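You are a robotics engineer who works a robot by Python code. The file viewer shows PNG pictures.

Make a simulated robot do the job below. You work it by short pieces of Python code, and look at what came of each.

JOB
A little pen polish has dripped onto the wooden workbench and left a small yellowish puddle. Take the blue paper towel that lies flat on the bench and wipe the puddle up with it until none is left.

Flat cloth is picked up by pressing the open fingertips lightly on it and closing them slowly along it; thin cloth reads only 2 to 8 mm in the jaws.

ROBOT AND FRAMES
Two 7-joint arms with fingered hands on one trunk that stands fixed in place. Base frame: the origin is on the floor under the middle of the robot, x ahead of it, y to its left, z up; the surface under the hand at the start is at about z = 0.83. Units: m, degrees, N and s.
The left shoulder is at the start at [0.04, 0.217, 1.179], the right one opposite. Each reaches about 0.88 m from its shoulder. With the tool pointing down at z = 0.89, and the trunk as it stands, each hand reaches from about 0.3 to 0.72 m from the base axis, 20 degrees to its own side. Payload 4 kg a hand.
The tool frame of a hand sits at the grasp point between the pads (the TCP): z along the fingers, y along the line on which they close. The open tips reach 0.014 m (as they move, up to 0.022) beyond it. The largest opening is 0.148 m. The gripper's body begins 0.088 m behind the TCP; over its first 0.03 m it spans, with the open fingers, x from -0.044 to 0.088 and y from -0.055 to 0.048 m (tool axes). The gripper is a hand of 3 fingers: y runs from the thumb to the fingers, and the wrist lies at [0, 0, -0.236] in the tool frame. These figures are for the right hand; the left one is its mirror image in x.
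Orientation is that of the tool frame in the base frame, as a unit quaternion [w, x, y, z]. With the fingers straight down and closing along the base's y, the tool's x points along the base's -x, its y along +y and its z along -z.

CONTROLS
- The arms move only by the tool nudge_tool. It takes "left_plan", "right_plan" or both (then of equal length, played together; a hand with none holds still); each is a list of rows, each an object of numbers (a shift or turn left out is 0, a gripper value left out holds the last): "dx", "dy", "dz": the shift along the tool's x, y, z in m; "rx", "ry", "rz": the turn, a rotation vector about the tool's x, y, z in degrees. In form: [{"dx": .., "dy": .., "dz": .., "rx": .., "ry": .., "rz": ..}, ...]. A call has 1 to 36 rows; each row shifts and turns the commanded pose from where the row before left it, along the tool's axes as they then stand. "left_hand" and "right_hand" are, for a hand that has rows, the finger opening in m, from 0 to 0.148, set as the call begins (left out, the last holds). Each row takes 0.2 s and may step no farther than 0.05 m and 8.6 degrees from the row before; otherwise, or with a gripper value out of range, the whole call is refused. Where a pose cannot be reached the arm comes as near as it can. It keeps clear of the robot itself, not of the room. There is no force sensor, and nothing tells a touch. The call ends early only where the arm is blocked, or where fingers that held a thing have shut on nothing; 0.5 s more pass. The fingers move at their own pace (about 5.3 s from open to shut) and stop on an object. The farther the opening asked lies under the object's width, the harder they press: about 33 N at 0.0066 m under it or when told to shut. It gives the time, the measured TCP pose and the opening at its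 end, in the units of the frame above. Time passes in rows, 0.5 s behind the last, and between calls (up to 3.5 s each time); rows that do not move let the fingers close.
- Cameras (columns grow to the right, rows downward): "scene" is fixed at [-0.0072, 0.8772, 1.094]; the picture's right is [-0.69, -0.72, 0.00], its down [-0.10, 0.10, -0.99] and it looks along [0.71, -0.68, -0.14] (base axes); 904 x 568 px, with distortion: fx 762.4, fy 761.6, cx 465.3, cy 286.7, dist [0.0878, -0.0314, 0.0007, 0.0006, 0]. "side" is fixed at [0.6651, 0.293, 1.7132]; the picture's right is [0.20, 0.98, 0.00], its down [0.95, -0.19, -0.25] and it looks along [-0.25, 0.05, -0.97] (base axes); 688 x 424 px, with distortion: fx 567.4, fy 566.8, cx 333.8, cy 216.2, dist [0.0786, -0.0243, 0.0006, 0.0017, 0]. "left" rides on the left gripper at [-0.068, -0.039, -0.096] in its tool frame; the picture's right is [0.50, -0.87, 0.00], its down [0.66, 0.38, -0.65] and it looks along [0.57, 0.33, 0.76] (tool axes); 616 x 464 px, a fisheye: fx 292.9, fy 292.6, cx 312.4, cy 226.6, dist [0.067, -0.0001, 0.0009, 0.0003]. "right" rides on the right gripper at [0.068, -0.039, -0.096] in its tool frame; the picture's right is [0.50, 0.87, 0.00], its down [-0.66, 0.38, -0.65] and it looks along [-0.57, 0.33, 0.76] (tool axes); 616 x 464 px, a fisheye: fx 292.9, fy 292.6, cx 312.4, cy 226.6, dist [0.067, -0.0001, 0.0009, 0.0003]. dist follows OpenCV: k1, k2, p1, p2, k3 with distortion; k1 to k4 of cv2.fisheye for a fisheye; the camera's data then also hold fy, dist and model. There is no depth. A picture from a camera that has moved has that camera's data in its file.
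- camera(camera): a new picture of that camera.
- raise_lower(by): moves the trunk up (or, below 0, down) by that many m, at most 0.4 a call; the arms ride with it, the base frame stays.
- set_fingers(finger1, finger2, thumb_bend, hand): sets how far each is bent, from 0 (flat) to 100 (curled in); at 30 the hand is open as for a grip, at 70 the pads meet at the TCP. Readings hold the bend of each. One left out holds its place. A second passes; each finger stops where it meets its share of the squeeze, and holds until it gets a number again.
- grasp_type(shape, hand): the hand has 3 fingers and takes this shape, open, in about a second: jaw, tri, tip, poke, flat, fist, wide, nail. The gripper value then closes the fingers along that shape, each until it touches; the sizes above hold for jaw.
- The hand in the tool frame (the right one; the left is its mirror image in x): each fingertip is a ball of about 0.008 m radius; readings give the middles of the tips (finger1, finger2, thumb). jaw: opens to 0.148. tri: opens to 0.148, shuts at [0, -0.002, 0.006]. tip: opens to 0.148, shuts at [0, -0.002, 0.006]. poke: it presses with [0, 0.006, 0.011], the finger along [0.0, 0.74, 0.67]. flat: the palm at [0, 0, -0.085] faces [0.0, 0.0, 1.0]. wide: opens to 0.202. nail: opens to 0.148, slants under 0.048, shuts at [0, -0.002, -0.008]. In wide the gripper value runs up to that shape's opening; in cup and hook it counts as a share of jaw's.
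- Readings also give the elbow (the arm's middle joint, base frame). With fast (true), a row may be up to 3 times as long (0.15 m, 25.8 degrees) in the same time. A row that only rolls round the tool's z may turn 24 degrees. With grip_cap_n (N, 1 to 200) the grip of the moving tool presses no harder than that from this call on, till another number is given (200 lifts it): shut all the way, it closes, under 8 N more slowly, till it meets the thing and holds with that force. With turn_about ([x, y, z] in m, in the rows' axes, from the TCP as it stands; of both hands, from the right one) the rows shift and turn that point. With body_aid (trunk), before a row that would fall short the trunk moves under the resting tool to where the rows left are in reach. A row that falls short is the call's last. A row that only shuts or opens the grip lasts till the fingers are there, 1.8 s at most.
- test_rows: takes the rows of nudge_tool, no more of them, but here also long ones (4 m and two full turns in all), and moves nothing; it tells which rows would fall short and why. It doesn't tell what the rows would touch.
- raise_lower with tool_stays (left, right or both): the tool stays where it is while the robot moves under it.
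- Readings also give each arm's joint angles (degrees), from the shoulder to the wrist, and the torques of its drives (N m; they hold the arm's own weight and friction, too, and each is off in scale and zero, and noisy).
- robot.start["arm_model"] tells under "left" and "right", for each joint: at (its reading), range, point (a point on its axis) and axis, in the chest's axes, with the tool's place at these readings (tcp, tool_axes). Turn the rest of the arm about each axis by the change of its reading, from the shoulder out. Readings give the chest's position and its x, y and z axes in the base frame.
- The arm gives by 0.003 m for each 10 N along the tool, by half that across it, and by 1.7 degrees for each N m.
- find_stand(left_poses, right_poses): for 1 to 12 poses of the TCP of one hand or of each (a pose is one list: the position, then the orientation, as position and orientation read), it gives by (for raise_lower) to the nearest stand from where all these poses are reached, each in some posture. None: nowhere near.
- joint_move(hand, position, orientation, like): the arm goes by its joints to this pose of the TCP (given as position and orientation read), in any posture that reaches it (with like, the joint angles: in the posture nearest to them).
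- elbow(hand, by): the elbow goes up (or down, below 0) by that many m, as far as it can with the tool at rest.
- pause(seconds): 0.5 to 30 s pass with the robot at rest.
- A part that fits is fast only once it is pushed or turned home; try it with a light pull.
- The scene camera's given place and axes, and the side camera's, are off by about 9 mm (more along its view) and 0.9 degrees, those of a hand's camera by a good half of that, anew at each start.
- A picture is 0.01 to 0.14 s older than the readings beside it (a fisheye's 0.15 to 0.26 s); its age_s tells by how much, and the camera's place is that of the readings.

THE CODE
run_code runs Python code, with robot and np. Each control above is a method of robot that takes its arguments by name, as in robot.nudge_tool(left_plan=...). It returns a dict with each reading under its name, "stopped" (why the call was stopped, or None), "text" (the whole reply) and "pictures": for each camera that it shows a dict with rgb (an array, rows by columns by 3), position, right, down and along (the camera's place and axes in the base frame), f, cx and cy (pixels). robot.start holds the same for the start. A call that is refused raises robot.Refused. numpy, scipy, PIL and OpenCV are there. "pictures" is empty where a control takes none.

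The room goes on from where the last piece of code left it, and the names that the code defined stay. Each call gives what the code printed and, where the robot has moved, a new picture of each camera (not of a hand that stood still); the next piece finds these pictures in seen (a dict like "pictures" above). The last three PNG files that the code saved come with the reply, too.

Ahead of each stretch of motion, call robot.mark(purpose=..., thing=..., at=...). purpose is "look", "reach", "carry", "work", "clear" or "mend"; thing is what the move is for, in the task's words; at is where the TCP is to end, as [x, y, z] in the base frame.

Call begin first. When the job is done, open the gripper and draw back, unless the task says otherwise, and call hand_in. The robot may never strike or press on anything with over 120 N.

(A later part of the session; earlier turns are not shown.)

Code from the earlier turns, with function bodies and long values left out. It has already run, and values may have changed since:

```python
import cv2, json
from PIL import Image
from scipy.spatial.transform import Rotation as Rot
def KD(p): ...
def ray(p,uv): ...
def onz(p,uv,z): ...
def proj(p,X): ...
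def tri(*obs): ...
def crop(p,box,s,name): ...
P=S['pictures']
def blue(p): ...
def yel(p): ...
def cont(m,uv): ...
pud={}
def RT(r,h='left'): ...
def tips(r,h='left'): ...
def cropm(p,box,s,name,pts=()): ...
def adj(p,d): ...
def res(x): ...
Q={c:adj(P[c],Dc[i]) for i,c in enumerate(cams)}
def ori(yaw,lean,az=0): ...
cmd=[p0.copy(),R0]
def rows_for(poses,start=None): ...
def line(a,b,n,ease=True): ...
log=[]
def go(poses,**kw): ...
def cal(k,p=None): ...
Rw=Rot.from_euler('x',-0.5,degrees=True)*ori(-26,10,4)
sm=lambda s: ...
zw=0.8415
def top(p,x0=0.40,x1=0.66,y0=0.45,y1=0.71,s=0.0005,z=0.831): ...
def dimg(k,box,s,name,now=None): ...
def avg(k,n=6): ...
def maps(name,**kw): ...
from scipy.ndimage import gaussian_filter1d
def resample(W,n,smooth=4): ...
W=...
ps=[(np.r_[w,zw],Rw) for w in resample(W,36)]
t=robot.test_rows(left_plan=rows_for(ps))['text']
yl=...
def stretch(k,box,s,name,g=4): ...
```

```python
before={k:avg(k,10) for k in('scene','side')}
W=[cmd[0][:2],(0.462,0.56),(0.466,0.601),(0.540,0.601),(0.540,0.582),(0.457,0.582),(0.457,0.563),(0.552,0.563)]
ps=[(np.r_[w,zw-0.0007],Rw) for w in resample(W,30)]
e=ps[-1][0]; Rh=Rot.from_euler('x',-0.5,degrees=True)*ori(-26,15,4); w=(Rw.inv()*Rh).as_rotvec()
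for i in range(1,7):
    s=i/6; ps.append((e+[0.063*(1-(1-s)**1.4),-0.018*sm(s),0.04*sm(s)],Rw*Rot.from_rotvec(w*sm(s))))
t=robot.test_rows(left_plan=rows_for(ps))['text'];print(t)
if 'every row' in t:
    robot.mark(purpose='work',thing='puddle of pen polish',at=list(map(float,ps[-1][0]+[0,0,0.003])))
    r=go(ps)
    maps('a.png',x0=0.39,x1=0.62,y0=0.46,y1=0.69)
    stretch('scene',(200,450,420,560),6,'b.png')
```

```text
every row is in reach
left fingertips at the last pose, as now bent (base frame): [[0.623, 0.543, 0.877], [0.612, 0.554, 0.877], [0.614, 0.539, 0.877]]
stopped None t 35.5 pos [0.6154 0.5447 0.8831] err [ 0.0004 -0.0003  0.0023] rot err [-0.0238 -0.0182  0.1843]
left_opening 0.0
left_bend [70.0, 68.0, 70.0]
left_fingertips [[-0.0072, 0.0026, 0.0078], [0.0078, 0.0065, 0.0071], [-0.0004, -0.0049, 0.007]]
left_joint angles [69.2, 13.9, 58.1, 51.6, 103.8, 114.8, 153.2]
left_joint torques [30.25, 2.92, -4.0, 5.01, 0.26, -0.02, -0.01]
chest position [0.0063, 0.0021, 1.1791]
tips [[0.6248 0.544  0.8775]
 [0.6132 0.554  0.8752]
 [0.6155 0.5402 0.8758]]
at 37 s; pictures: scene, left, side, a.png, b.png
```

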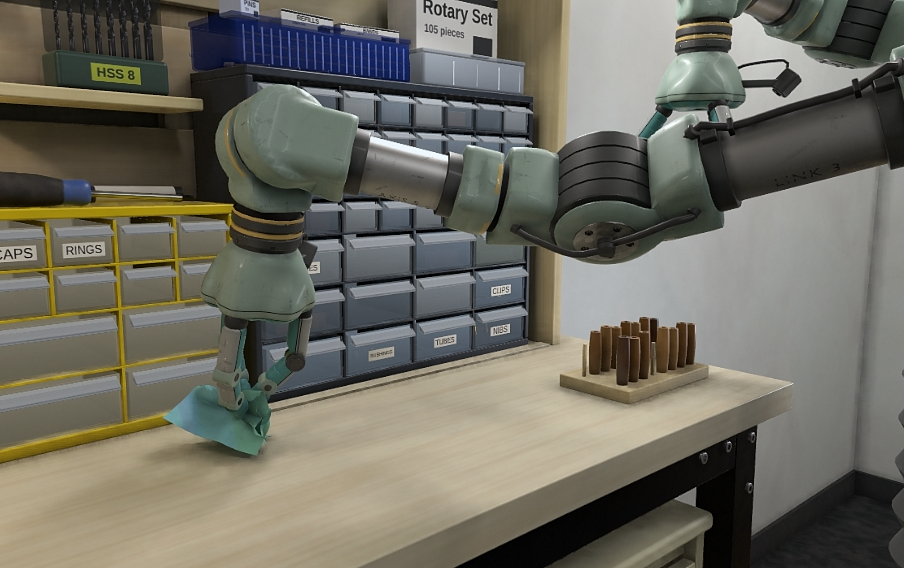

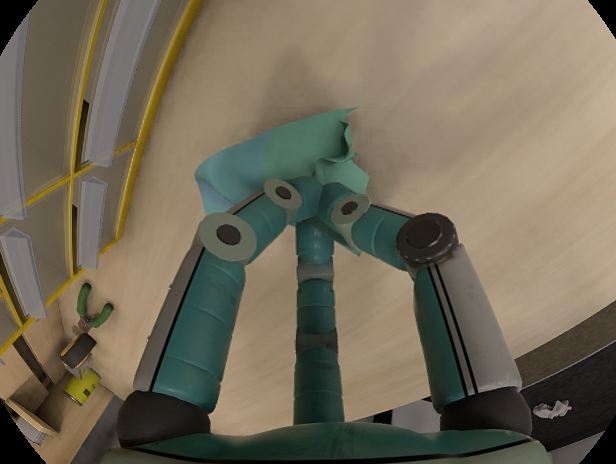

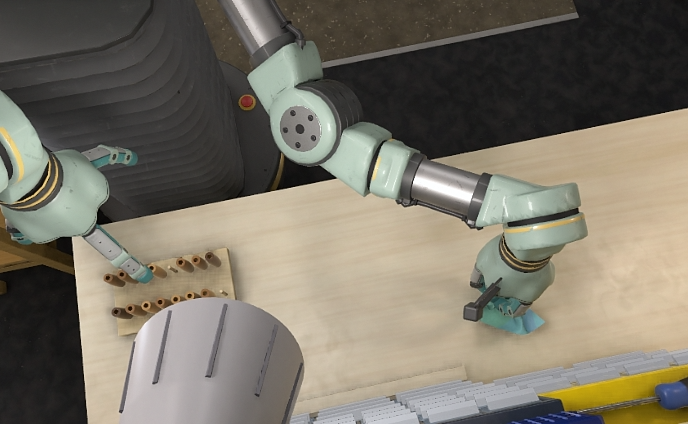

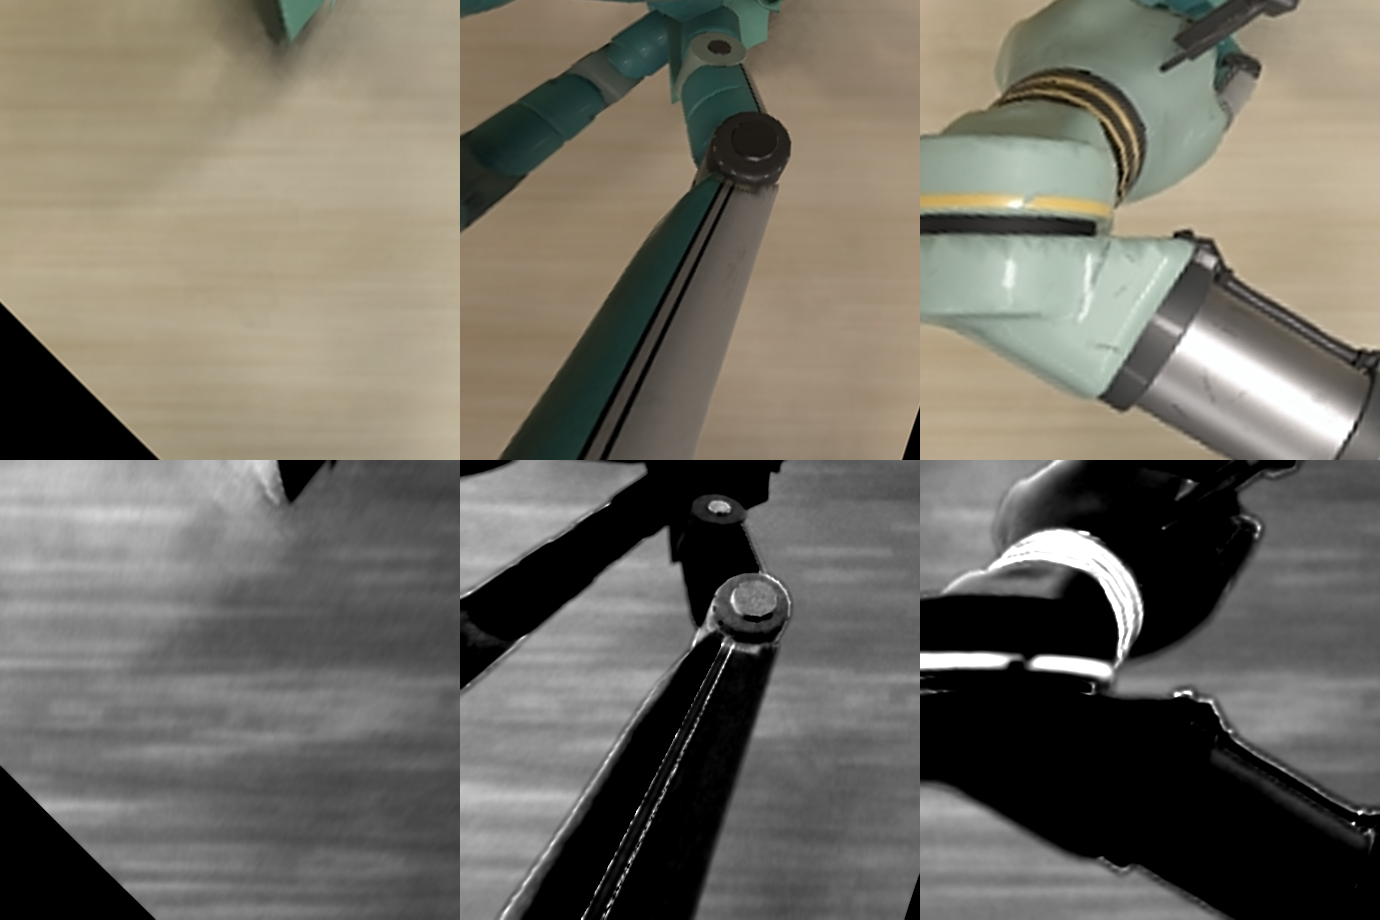

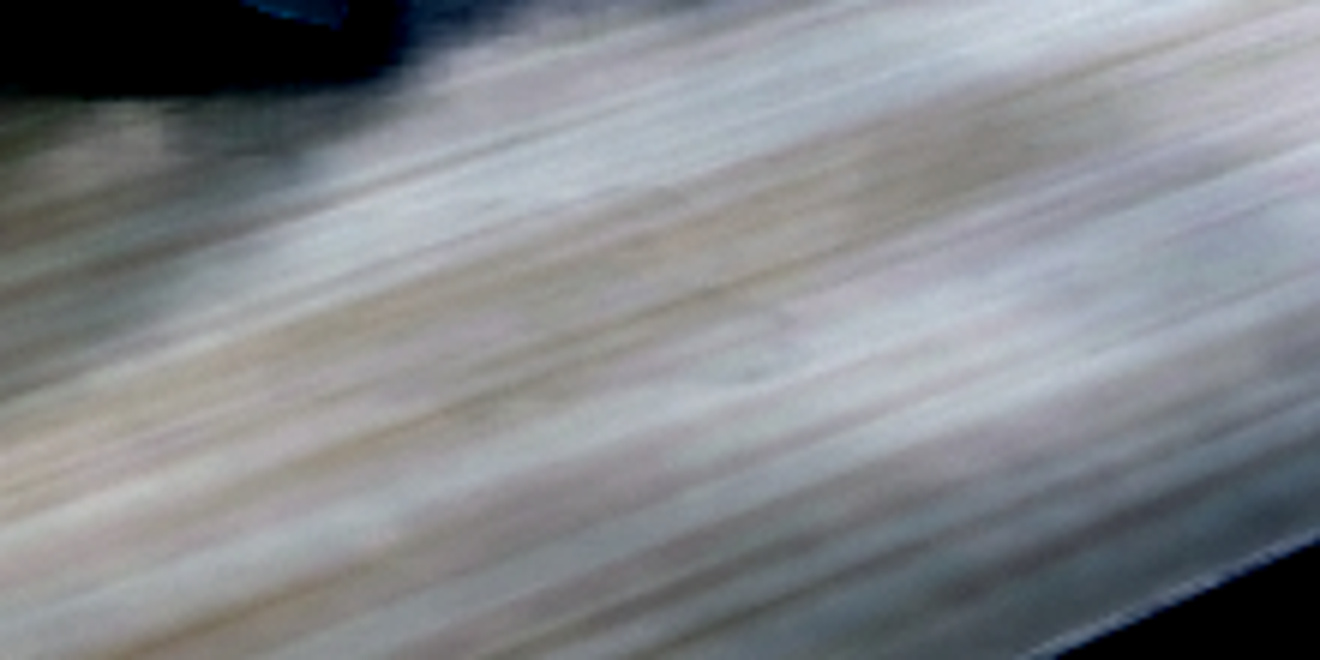

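```python
A1=avg('scene',16)
b=np.array([0.638,0.537,0.846]); a=cmd[0].copy(); ps=[]
for i in range(1,8):
    s=i/7; ps.append((a+(b-a)*[sm(s*1.4),sm(s*1.4),sm(s)],Rh))
t=robot.test_rows(left_plan=rows_for(ps))['text'];print(t)
if 'every row' in t:
    robot.mark(purpose='carry',thing='blue paper towel',at=[0.638,0.537,0.849])
    r=go(ps)
    A2=avg('scene',16)
    box=(220,465,360,535); ims=[]
    for A in (A1,A2):
        g=A['rgb'].mean(2); g=g/cv2.GaussianBlur(g,(0,0),12); ims.append(g[box[1]:box[3],box[0]:box[2]])
    im=np.vstack([ims[0]-1,ims[1]-1,ims[0]-ims[1]]); im=np.clip(128+im*2500,0,255).astype(np.uint8)
    Image.fromarray(im).resize((im.shape[1]*5,im.shape[0]*5),Image.BICUBIC).save('a.png')
```

```text
every row is in reach
left fingertips at the last pose, as now bent (base frame): [[0.647, 0.535, 0.843], [0.636, 0.546, 0.841], [0.638, 0.532, 0.841]]
stopped None t 40.8 pos [0.6367 0.5359 0.8474] err [-0.0013 -0.0011  0.0014] rot err [ 0.372  -0.356   0.2088]
left_opening 0.0
left_bend [70.0, 68.0, 70.0]
left_fingertips [[-0.0072, 0.0026, 0.0078], [0.0078, 0.0065, 0.0071], [-0.0004, -0.0049, 0.007]]
left_joint angles [69.3, 15.3, 59.7, 41.0, 109.1, 102.5, 163.8]
left_joint torques [29.33, 2.23, -2.53, 5.3, 0.11, -0.03, -0.04]
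chest position [0.0063, 0.0022, 1.1791]
tips [[0.6461 0.5352 0.8419]
 [0.6345 0.5453 0.8396]
 [0.6369 0.5314 0.8401]]
at 41 s; pictures: scene, left, side, a.png
```

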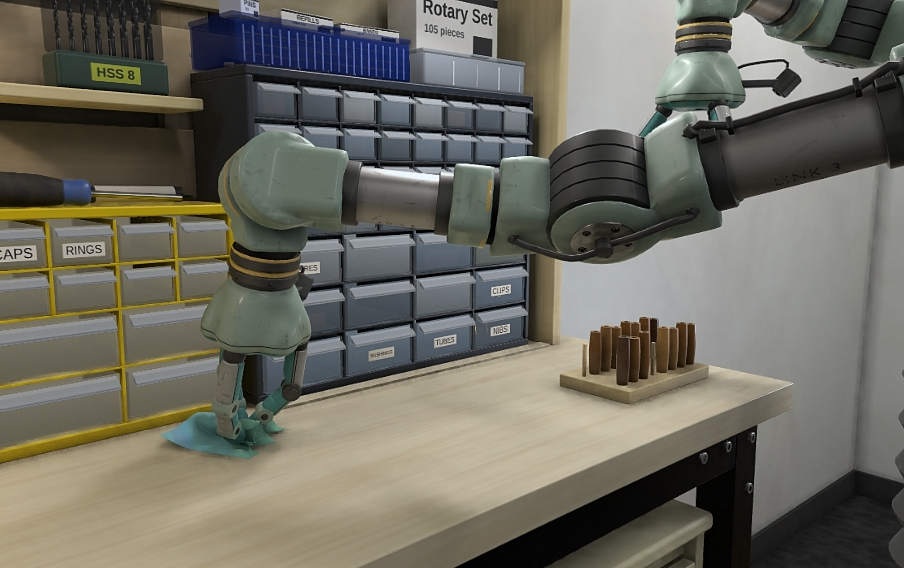

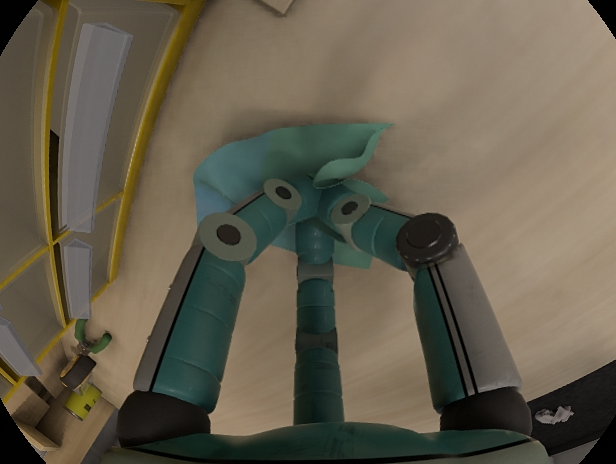

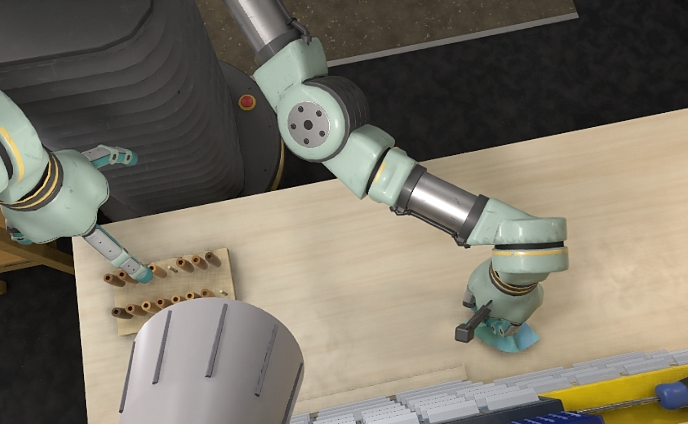

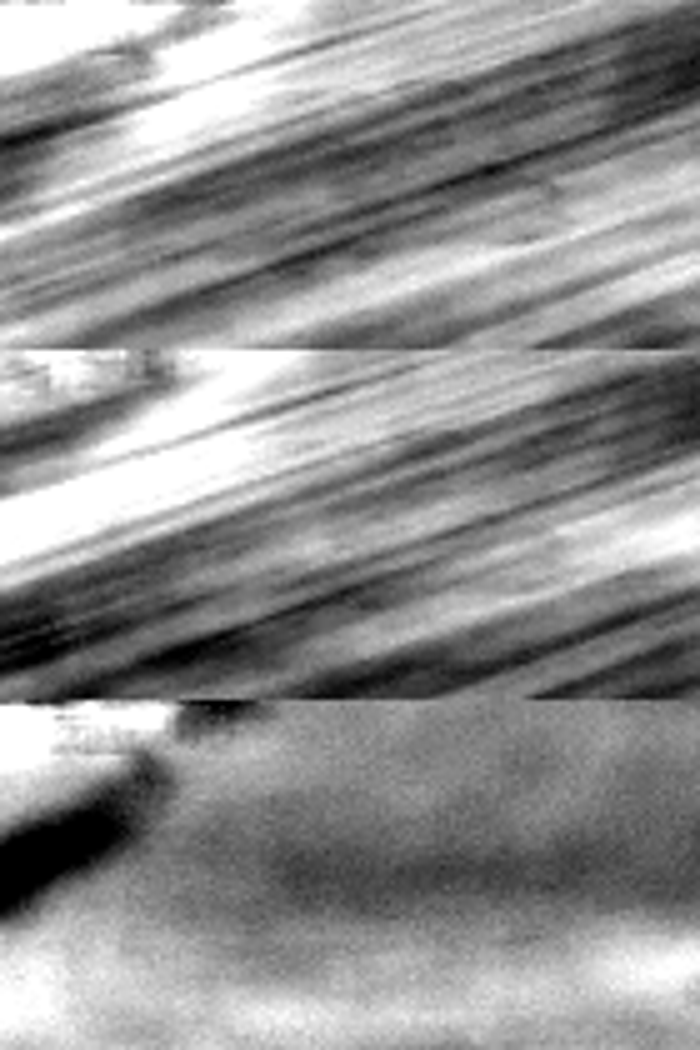

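```python
print([list(x['pictures']) for x in log])
ref=[P['scene']['rgb']]+[x['pictures']['scene']['rgb'] for x in log[:3] if 'scene' in x['pictures']]
ref=np.mean(ref,0).astype(np.float32)
m=np.zeros(ref.shape[:2],np.uint8); cv2.fillPoly(m,[pud['scene']],1); m=1-cv2.dilate(m,np.ones((7,7),np.uint8)).astype(np.float32)
A3=avg('scene',30); now=(A1['rgb']+A2['rgb']+2*A3['rgb'])/4
d=np.log(now.mean(2)+1)-np.log(ref.mean(2)+1)
d=(d-cv2.GaussianBlur(d*m,(0,0),8)/(cv2.GaussianBlur(m,(0,0),8)+1e-6))*m
d=cv2.GaussianBlur(d,(0,0),0.7)[450:550,200:400]
Image.fromarray(np.clip(128+d*4000,0,255).astype(np.uint8)).resize((1200,600),Image.BICUBIC).save('a.png')
# top view with the grain (running along y) taken out
def degrain(p):
    g=np.log(np.clip(top(p,x0=0.42,x1=0.58,y0=0.48,y1=0.68,s=0.0005).mean(2),1,255))
    from scipy.ndimage import median_filter
    yy=np.linspace(-1,1,g.shape[1]); ok=(np.abs(yy)>0.36)&(np.abs(yy)<0.7)
    co=np.polyfit(yy[ok],g[:,ok].T,1); return g-(co[0][:,None]*yy+co[1][:,None])
im=np.hstack([degrain(A1),degrain(A3)])
Image.fromarray(np.clip(128+im*2500,0,255).astype(np.uint8)).resize((1600,640),Image.BICUBIC).save('b.png')
```

```text
[[], [], [], [], [], [], [], []]
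at 41 s; pictures: a.png, b.png
```

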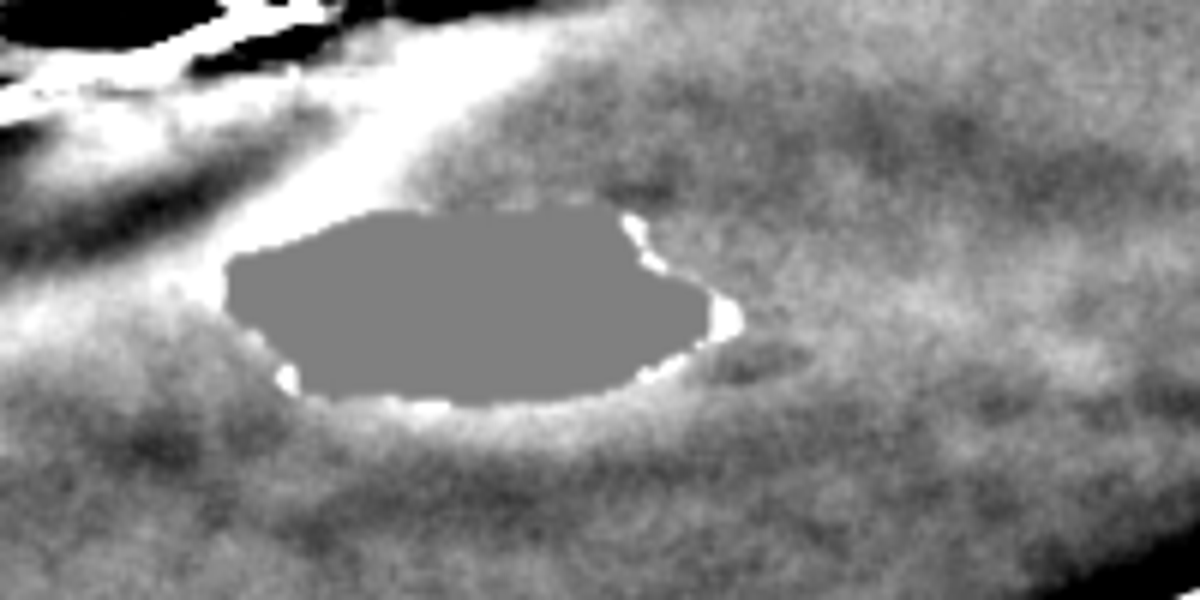

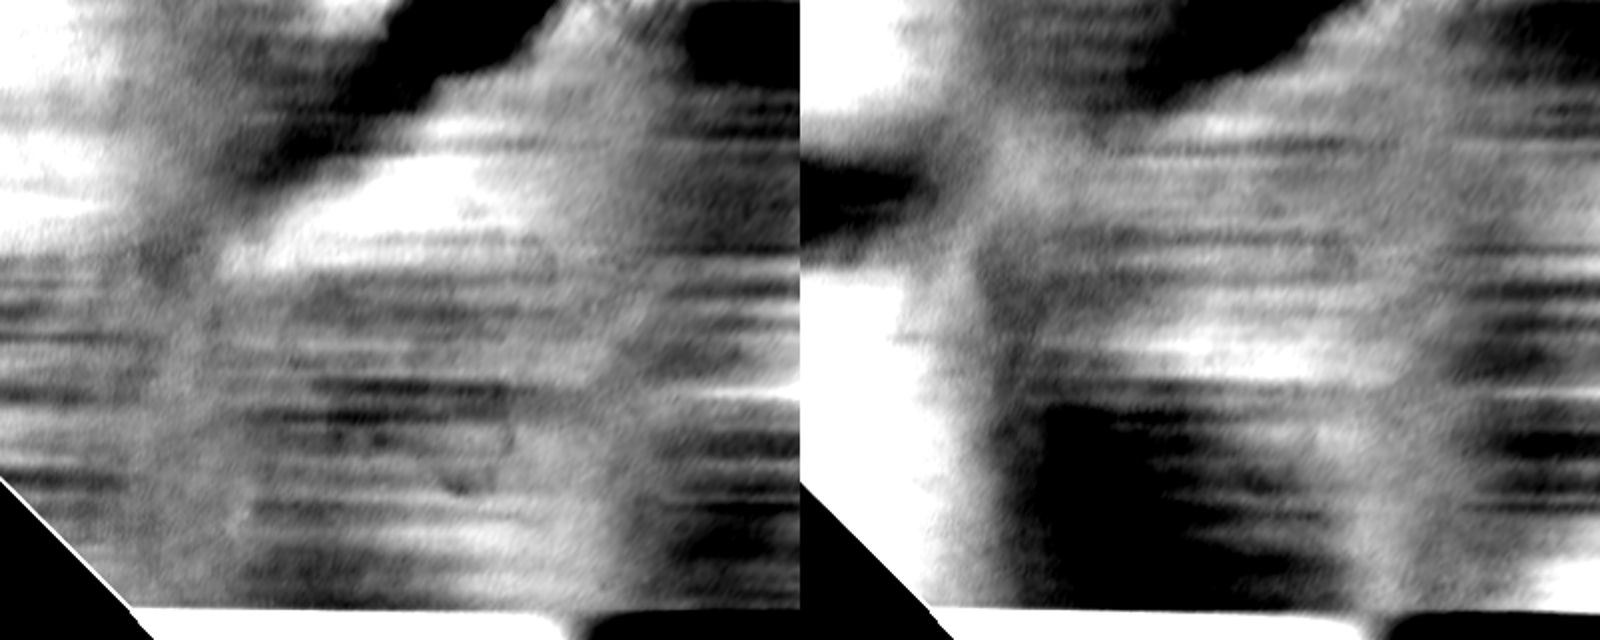

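```python
def hp(A,s=4):
    g=np.log(A['rgb'].mean(2)+1); return cv2.GaussianBlur(g,(0,0),0.7)-cv2.GaussianBlur(g,(0,0),s)
box=(220,470,360,530); sl=np.s_[box[1]:box[3],box[0]:box[2]]
im=np.vstack([hp(A1)[sl]*6000,hp(A3)[sl]*6000,(hp(A1)-hp(A3))[sl]*12000])
Image.fromarray(np.clip(128+im,0,255).astype(np.uint8)).resize((840,1080),Image.BICUBIC).save('a.png')
```

```text
at 41 s; pictures: a.png
```

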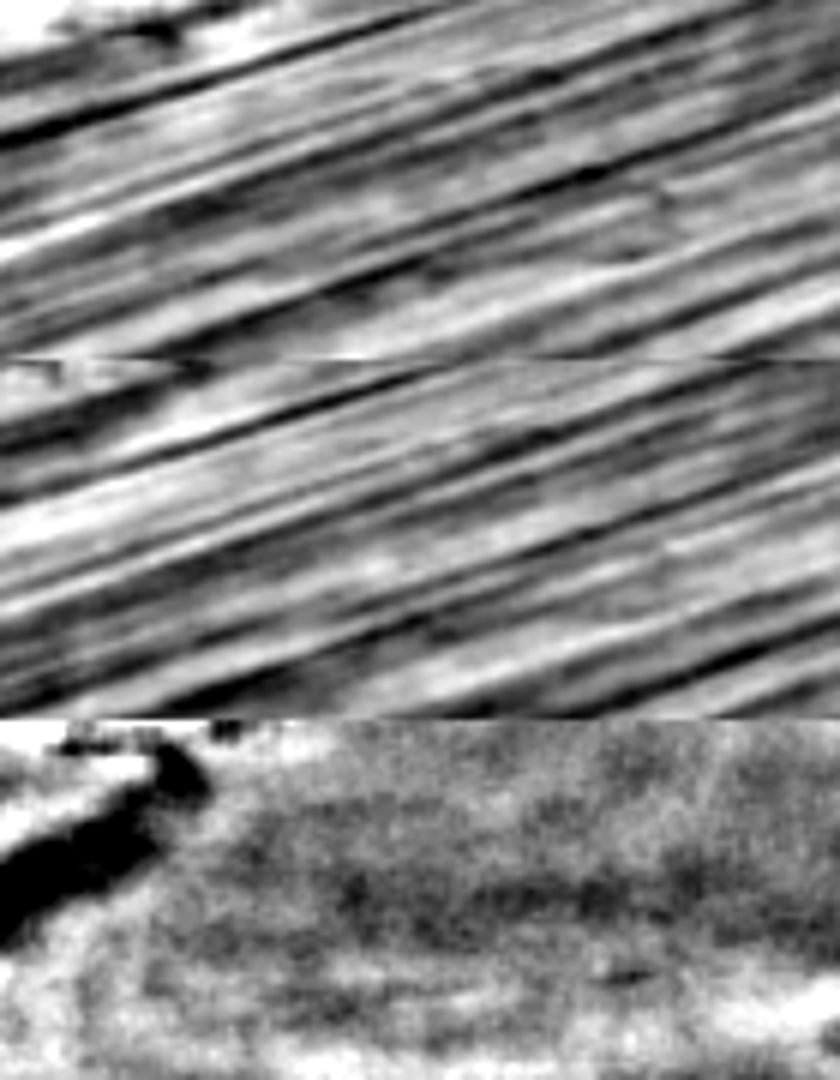

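```python
a=cmd[0].copy()
ps=[(a+[0,0,0.0012*i],Rh) for i in range(1,8)]
ps+=line(ps[-1],(a+[-0.01,0,0.085],Rh),7)
robot.mark(purpose='clear',thing='blue paper towel',at=list(map(float,ps[-1][0])))
r=go(ps,left_hand=0.07)
```

```text
stopped None t 44.4 pos [0.6271 0.5358 0.9332] err [-0.0009 -0.0012  0.0022] rot err [ 0.2613 -0.3306  0.1944]
left_opening 0.0701
left_bend [51.0, 51.0, 51.0]
left_fingertips [[-0.0378, 0.0212, 0.0062], [0.0382, 0.0223, 0.0059], [0.0008, -0.0427, 0.0054]]
left_joint angles [73.4, 13.8, 53.6, 51.6, 99.9, 121.4, 151.9]
left_joint torques [30.78, 1.99, -4.0, 5.35, 0.18, 0.01, 0.0]
chest position [0.0063, 0.0021, 1.1796]
tips [[0.6705 0.5385 0.9387]
 [0.6048 0.5726 0.9215]
 [0.61   0.4978 0.9223]]
at 44 s; pictures: scene, left, side
```

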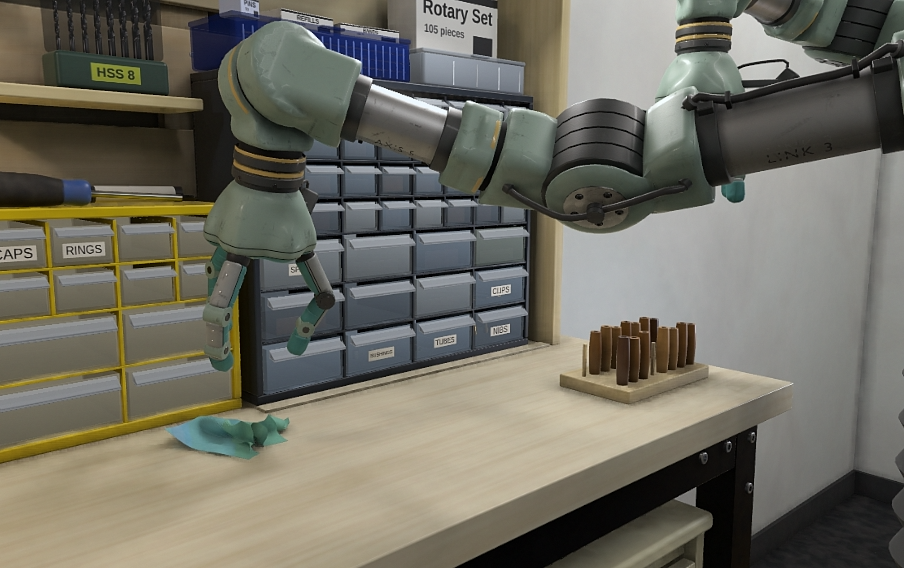

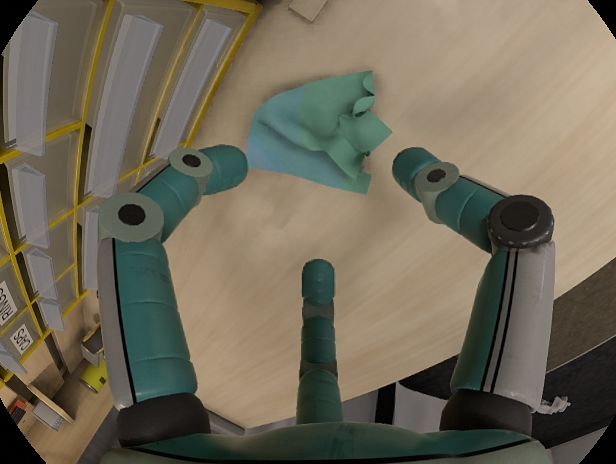

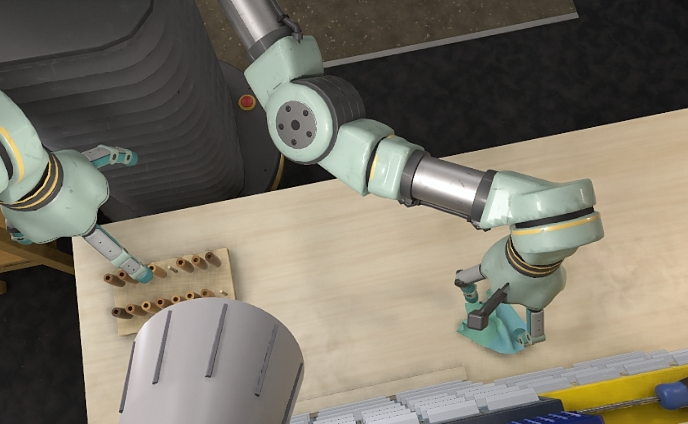

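```python
ps=line(cmd,([0.44,0.50,1.05],ori(-26,5,4)),12)
t=robot.test_rows(left_plan=rows_for(ps))['text'];print(t)
if 'every row' in t:
    robot.mark(purpose='clear',thing='blue paper towel',at=[0.44,0.50,1.05])
    r=go(ps,left_hand=0.148)
    maps('a.png',x0=0.39,x1=0.72,y0=0.45,y1=0.69)
    stretch('side',(420,160,580,380),5,'b.png')
```

```text
every row is in reach
left fingertips at the last pose, as now bent (base frame): [[0.483, 0.501, 1.05], [0.415, 0.535, 1.044], [0.421, 0.459, 1.044]]
stopped None t 47.7 pos [0.4377 0.4981 1.0518] err [-0.0023 -0.0019  0.0018] rot err [ 0.0821 -0.289  -0.0381]
left_opening 0.1469
left_bend [30.0, 30.0, 31.0]
left_fingertips [[-0.0704, 0.0417, 0.0059], [0.0713, 0.0412, 0.0063], [0.0006, -0.0822, 0.0059]]
left_joint angles [92.2, -2.5, 71.5, 96.9, 38.6, 138.2, 97.7]
left_joint torques [25.79, -0.35, -7.6, -0.07, 0.22, 0.03, 0.05]
chest position [0.006, 0.0017, 1.1787]
tips [[0.5195 0.5047 1.0535]
 [0.3925 0.5665 1.0418]
 [0.4018 0.4246 1.042 ]]
at 48 s; pictures: scene, left, side, a.png, b.png
```

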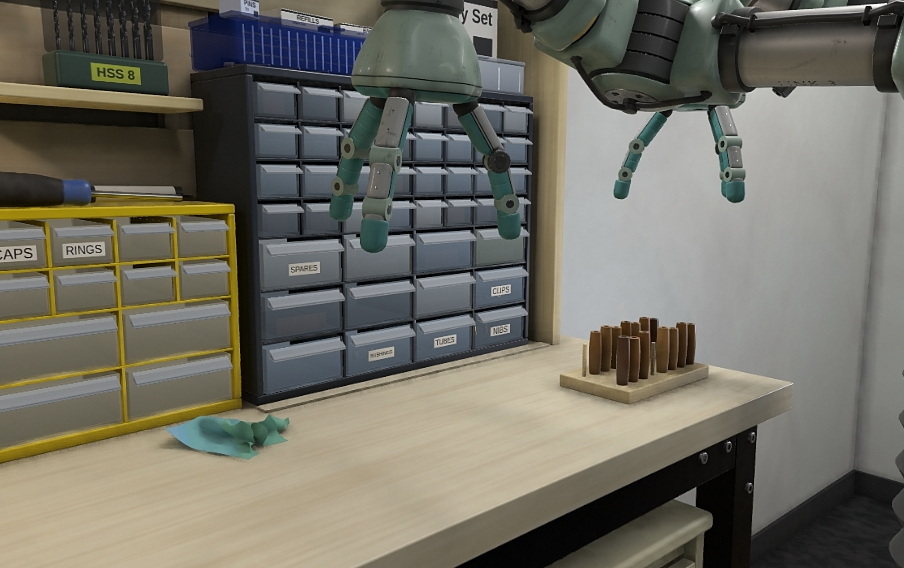

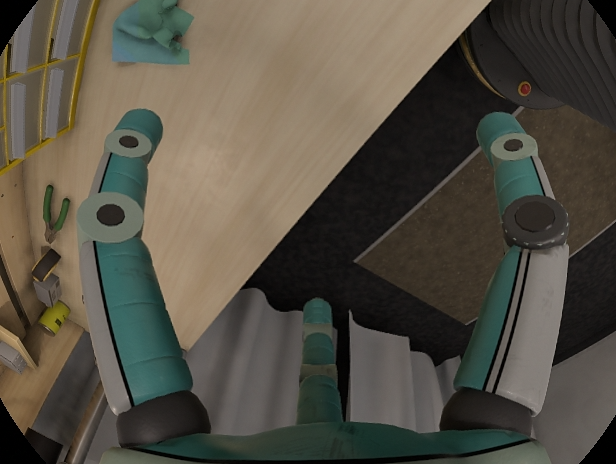

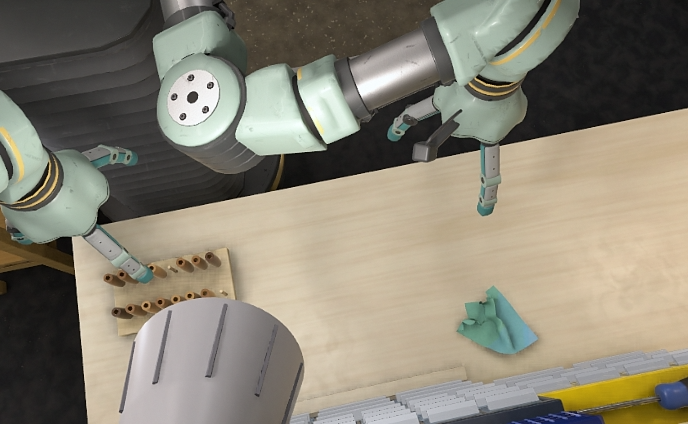

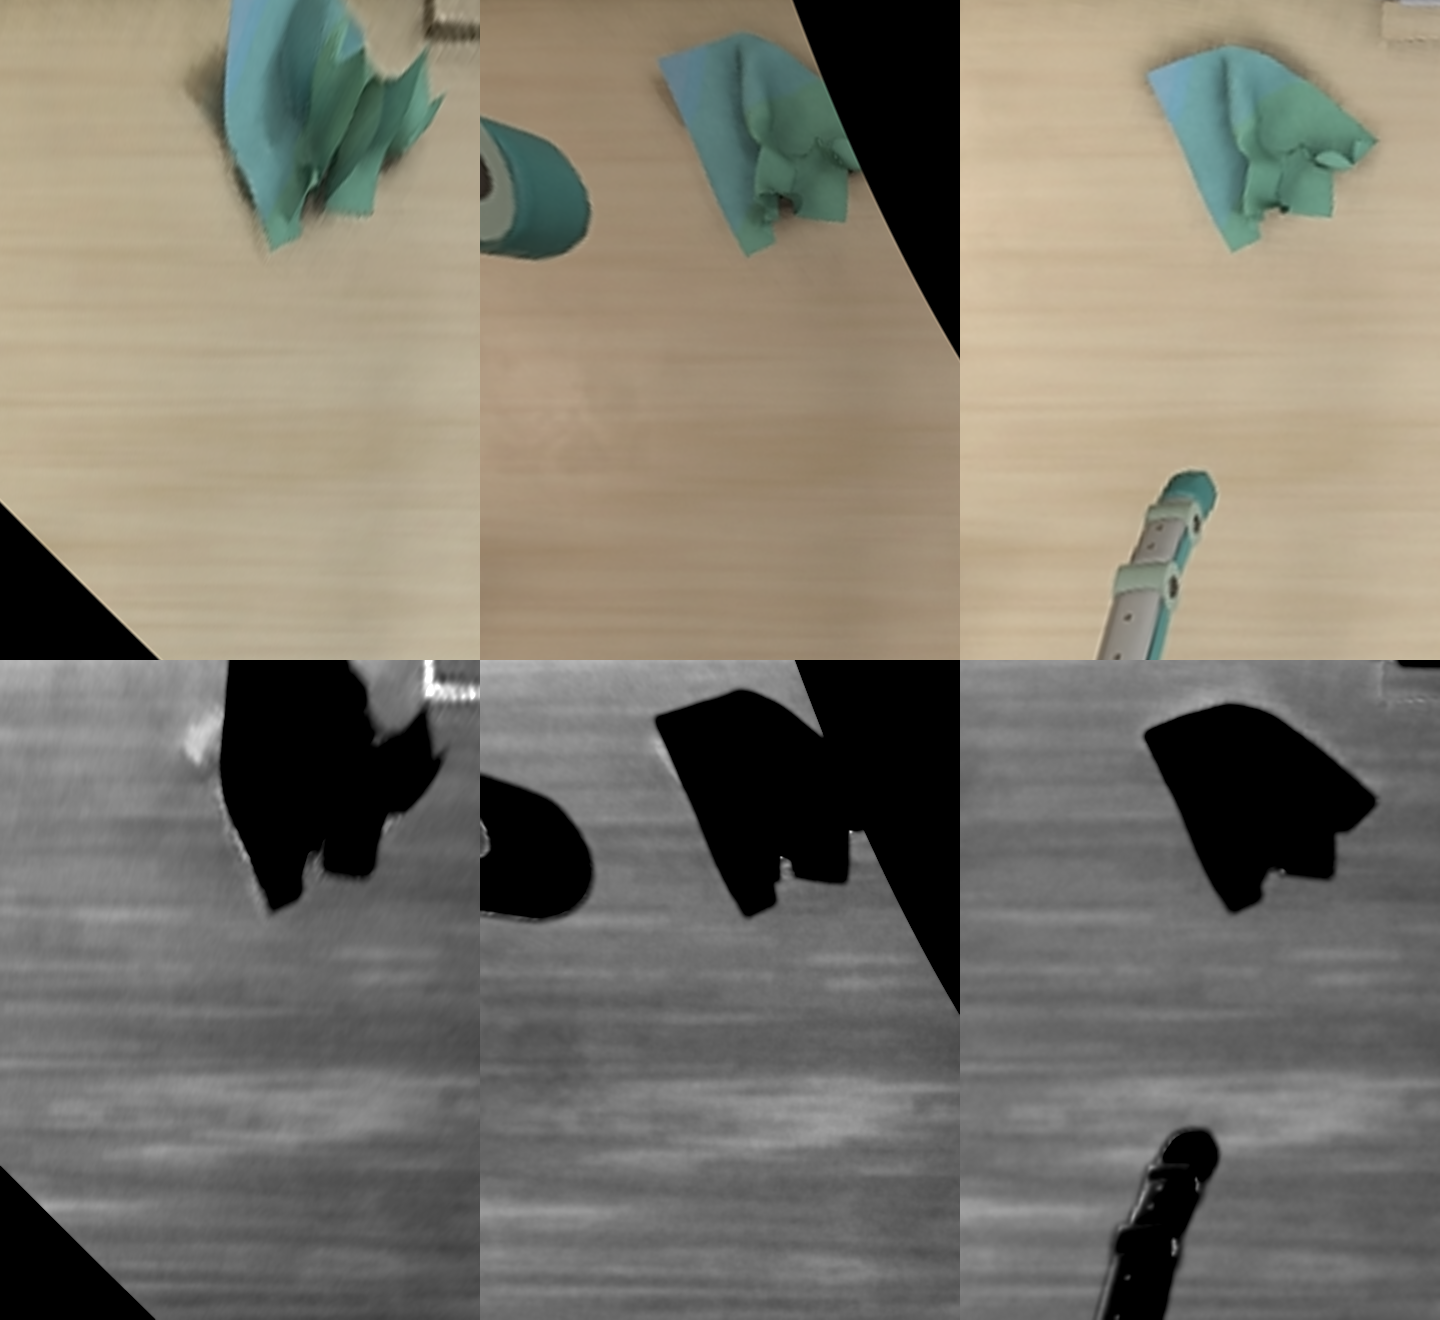

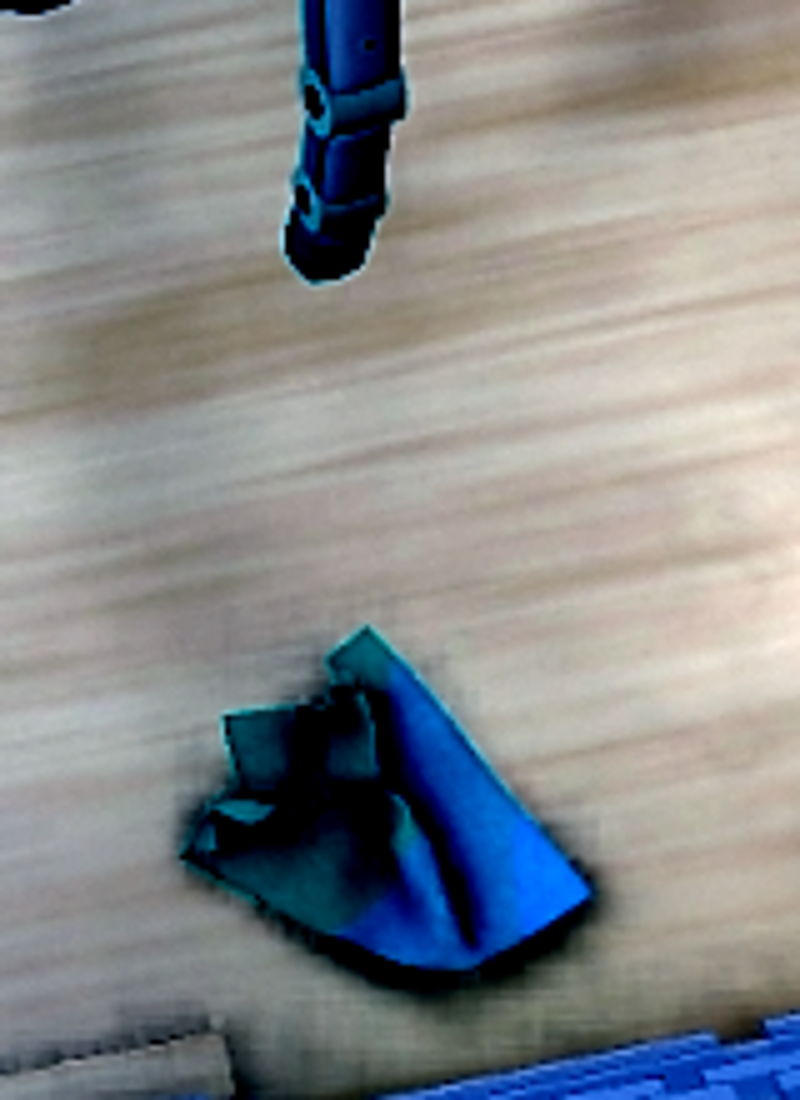

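Request:
hand_in()

```text
Handed in.
```

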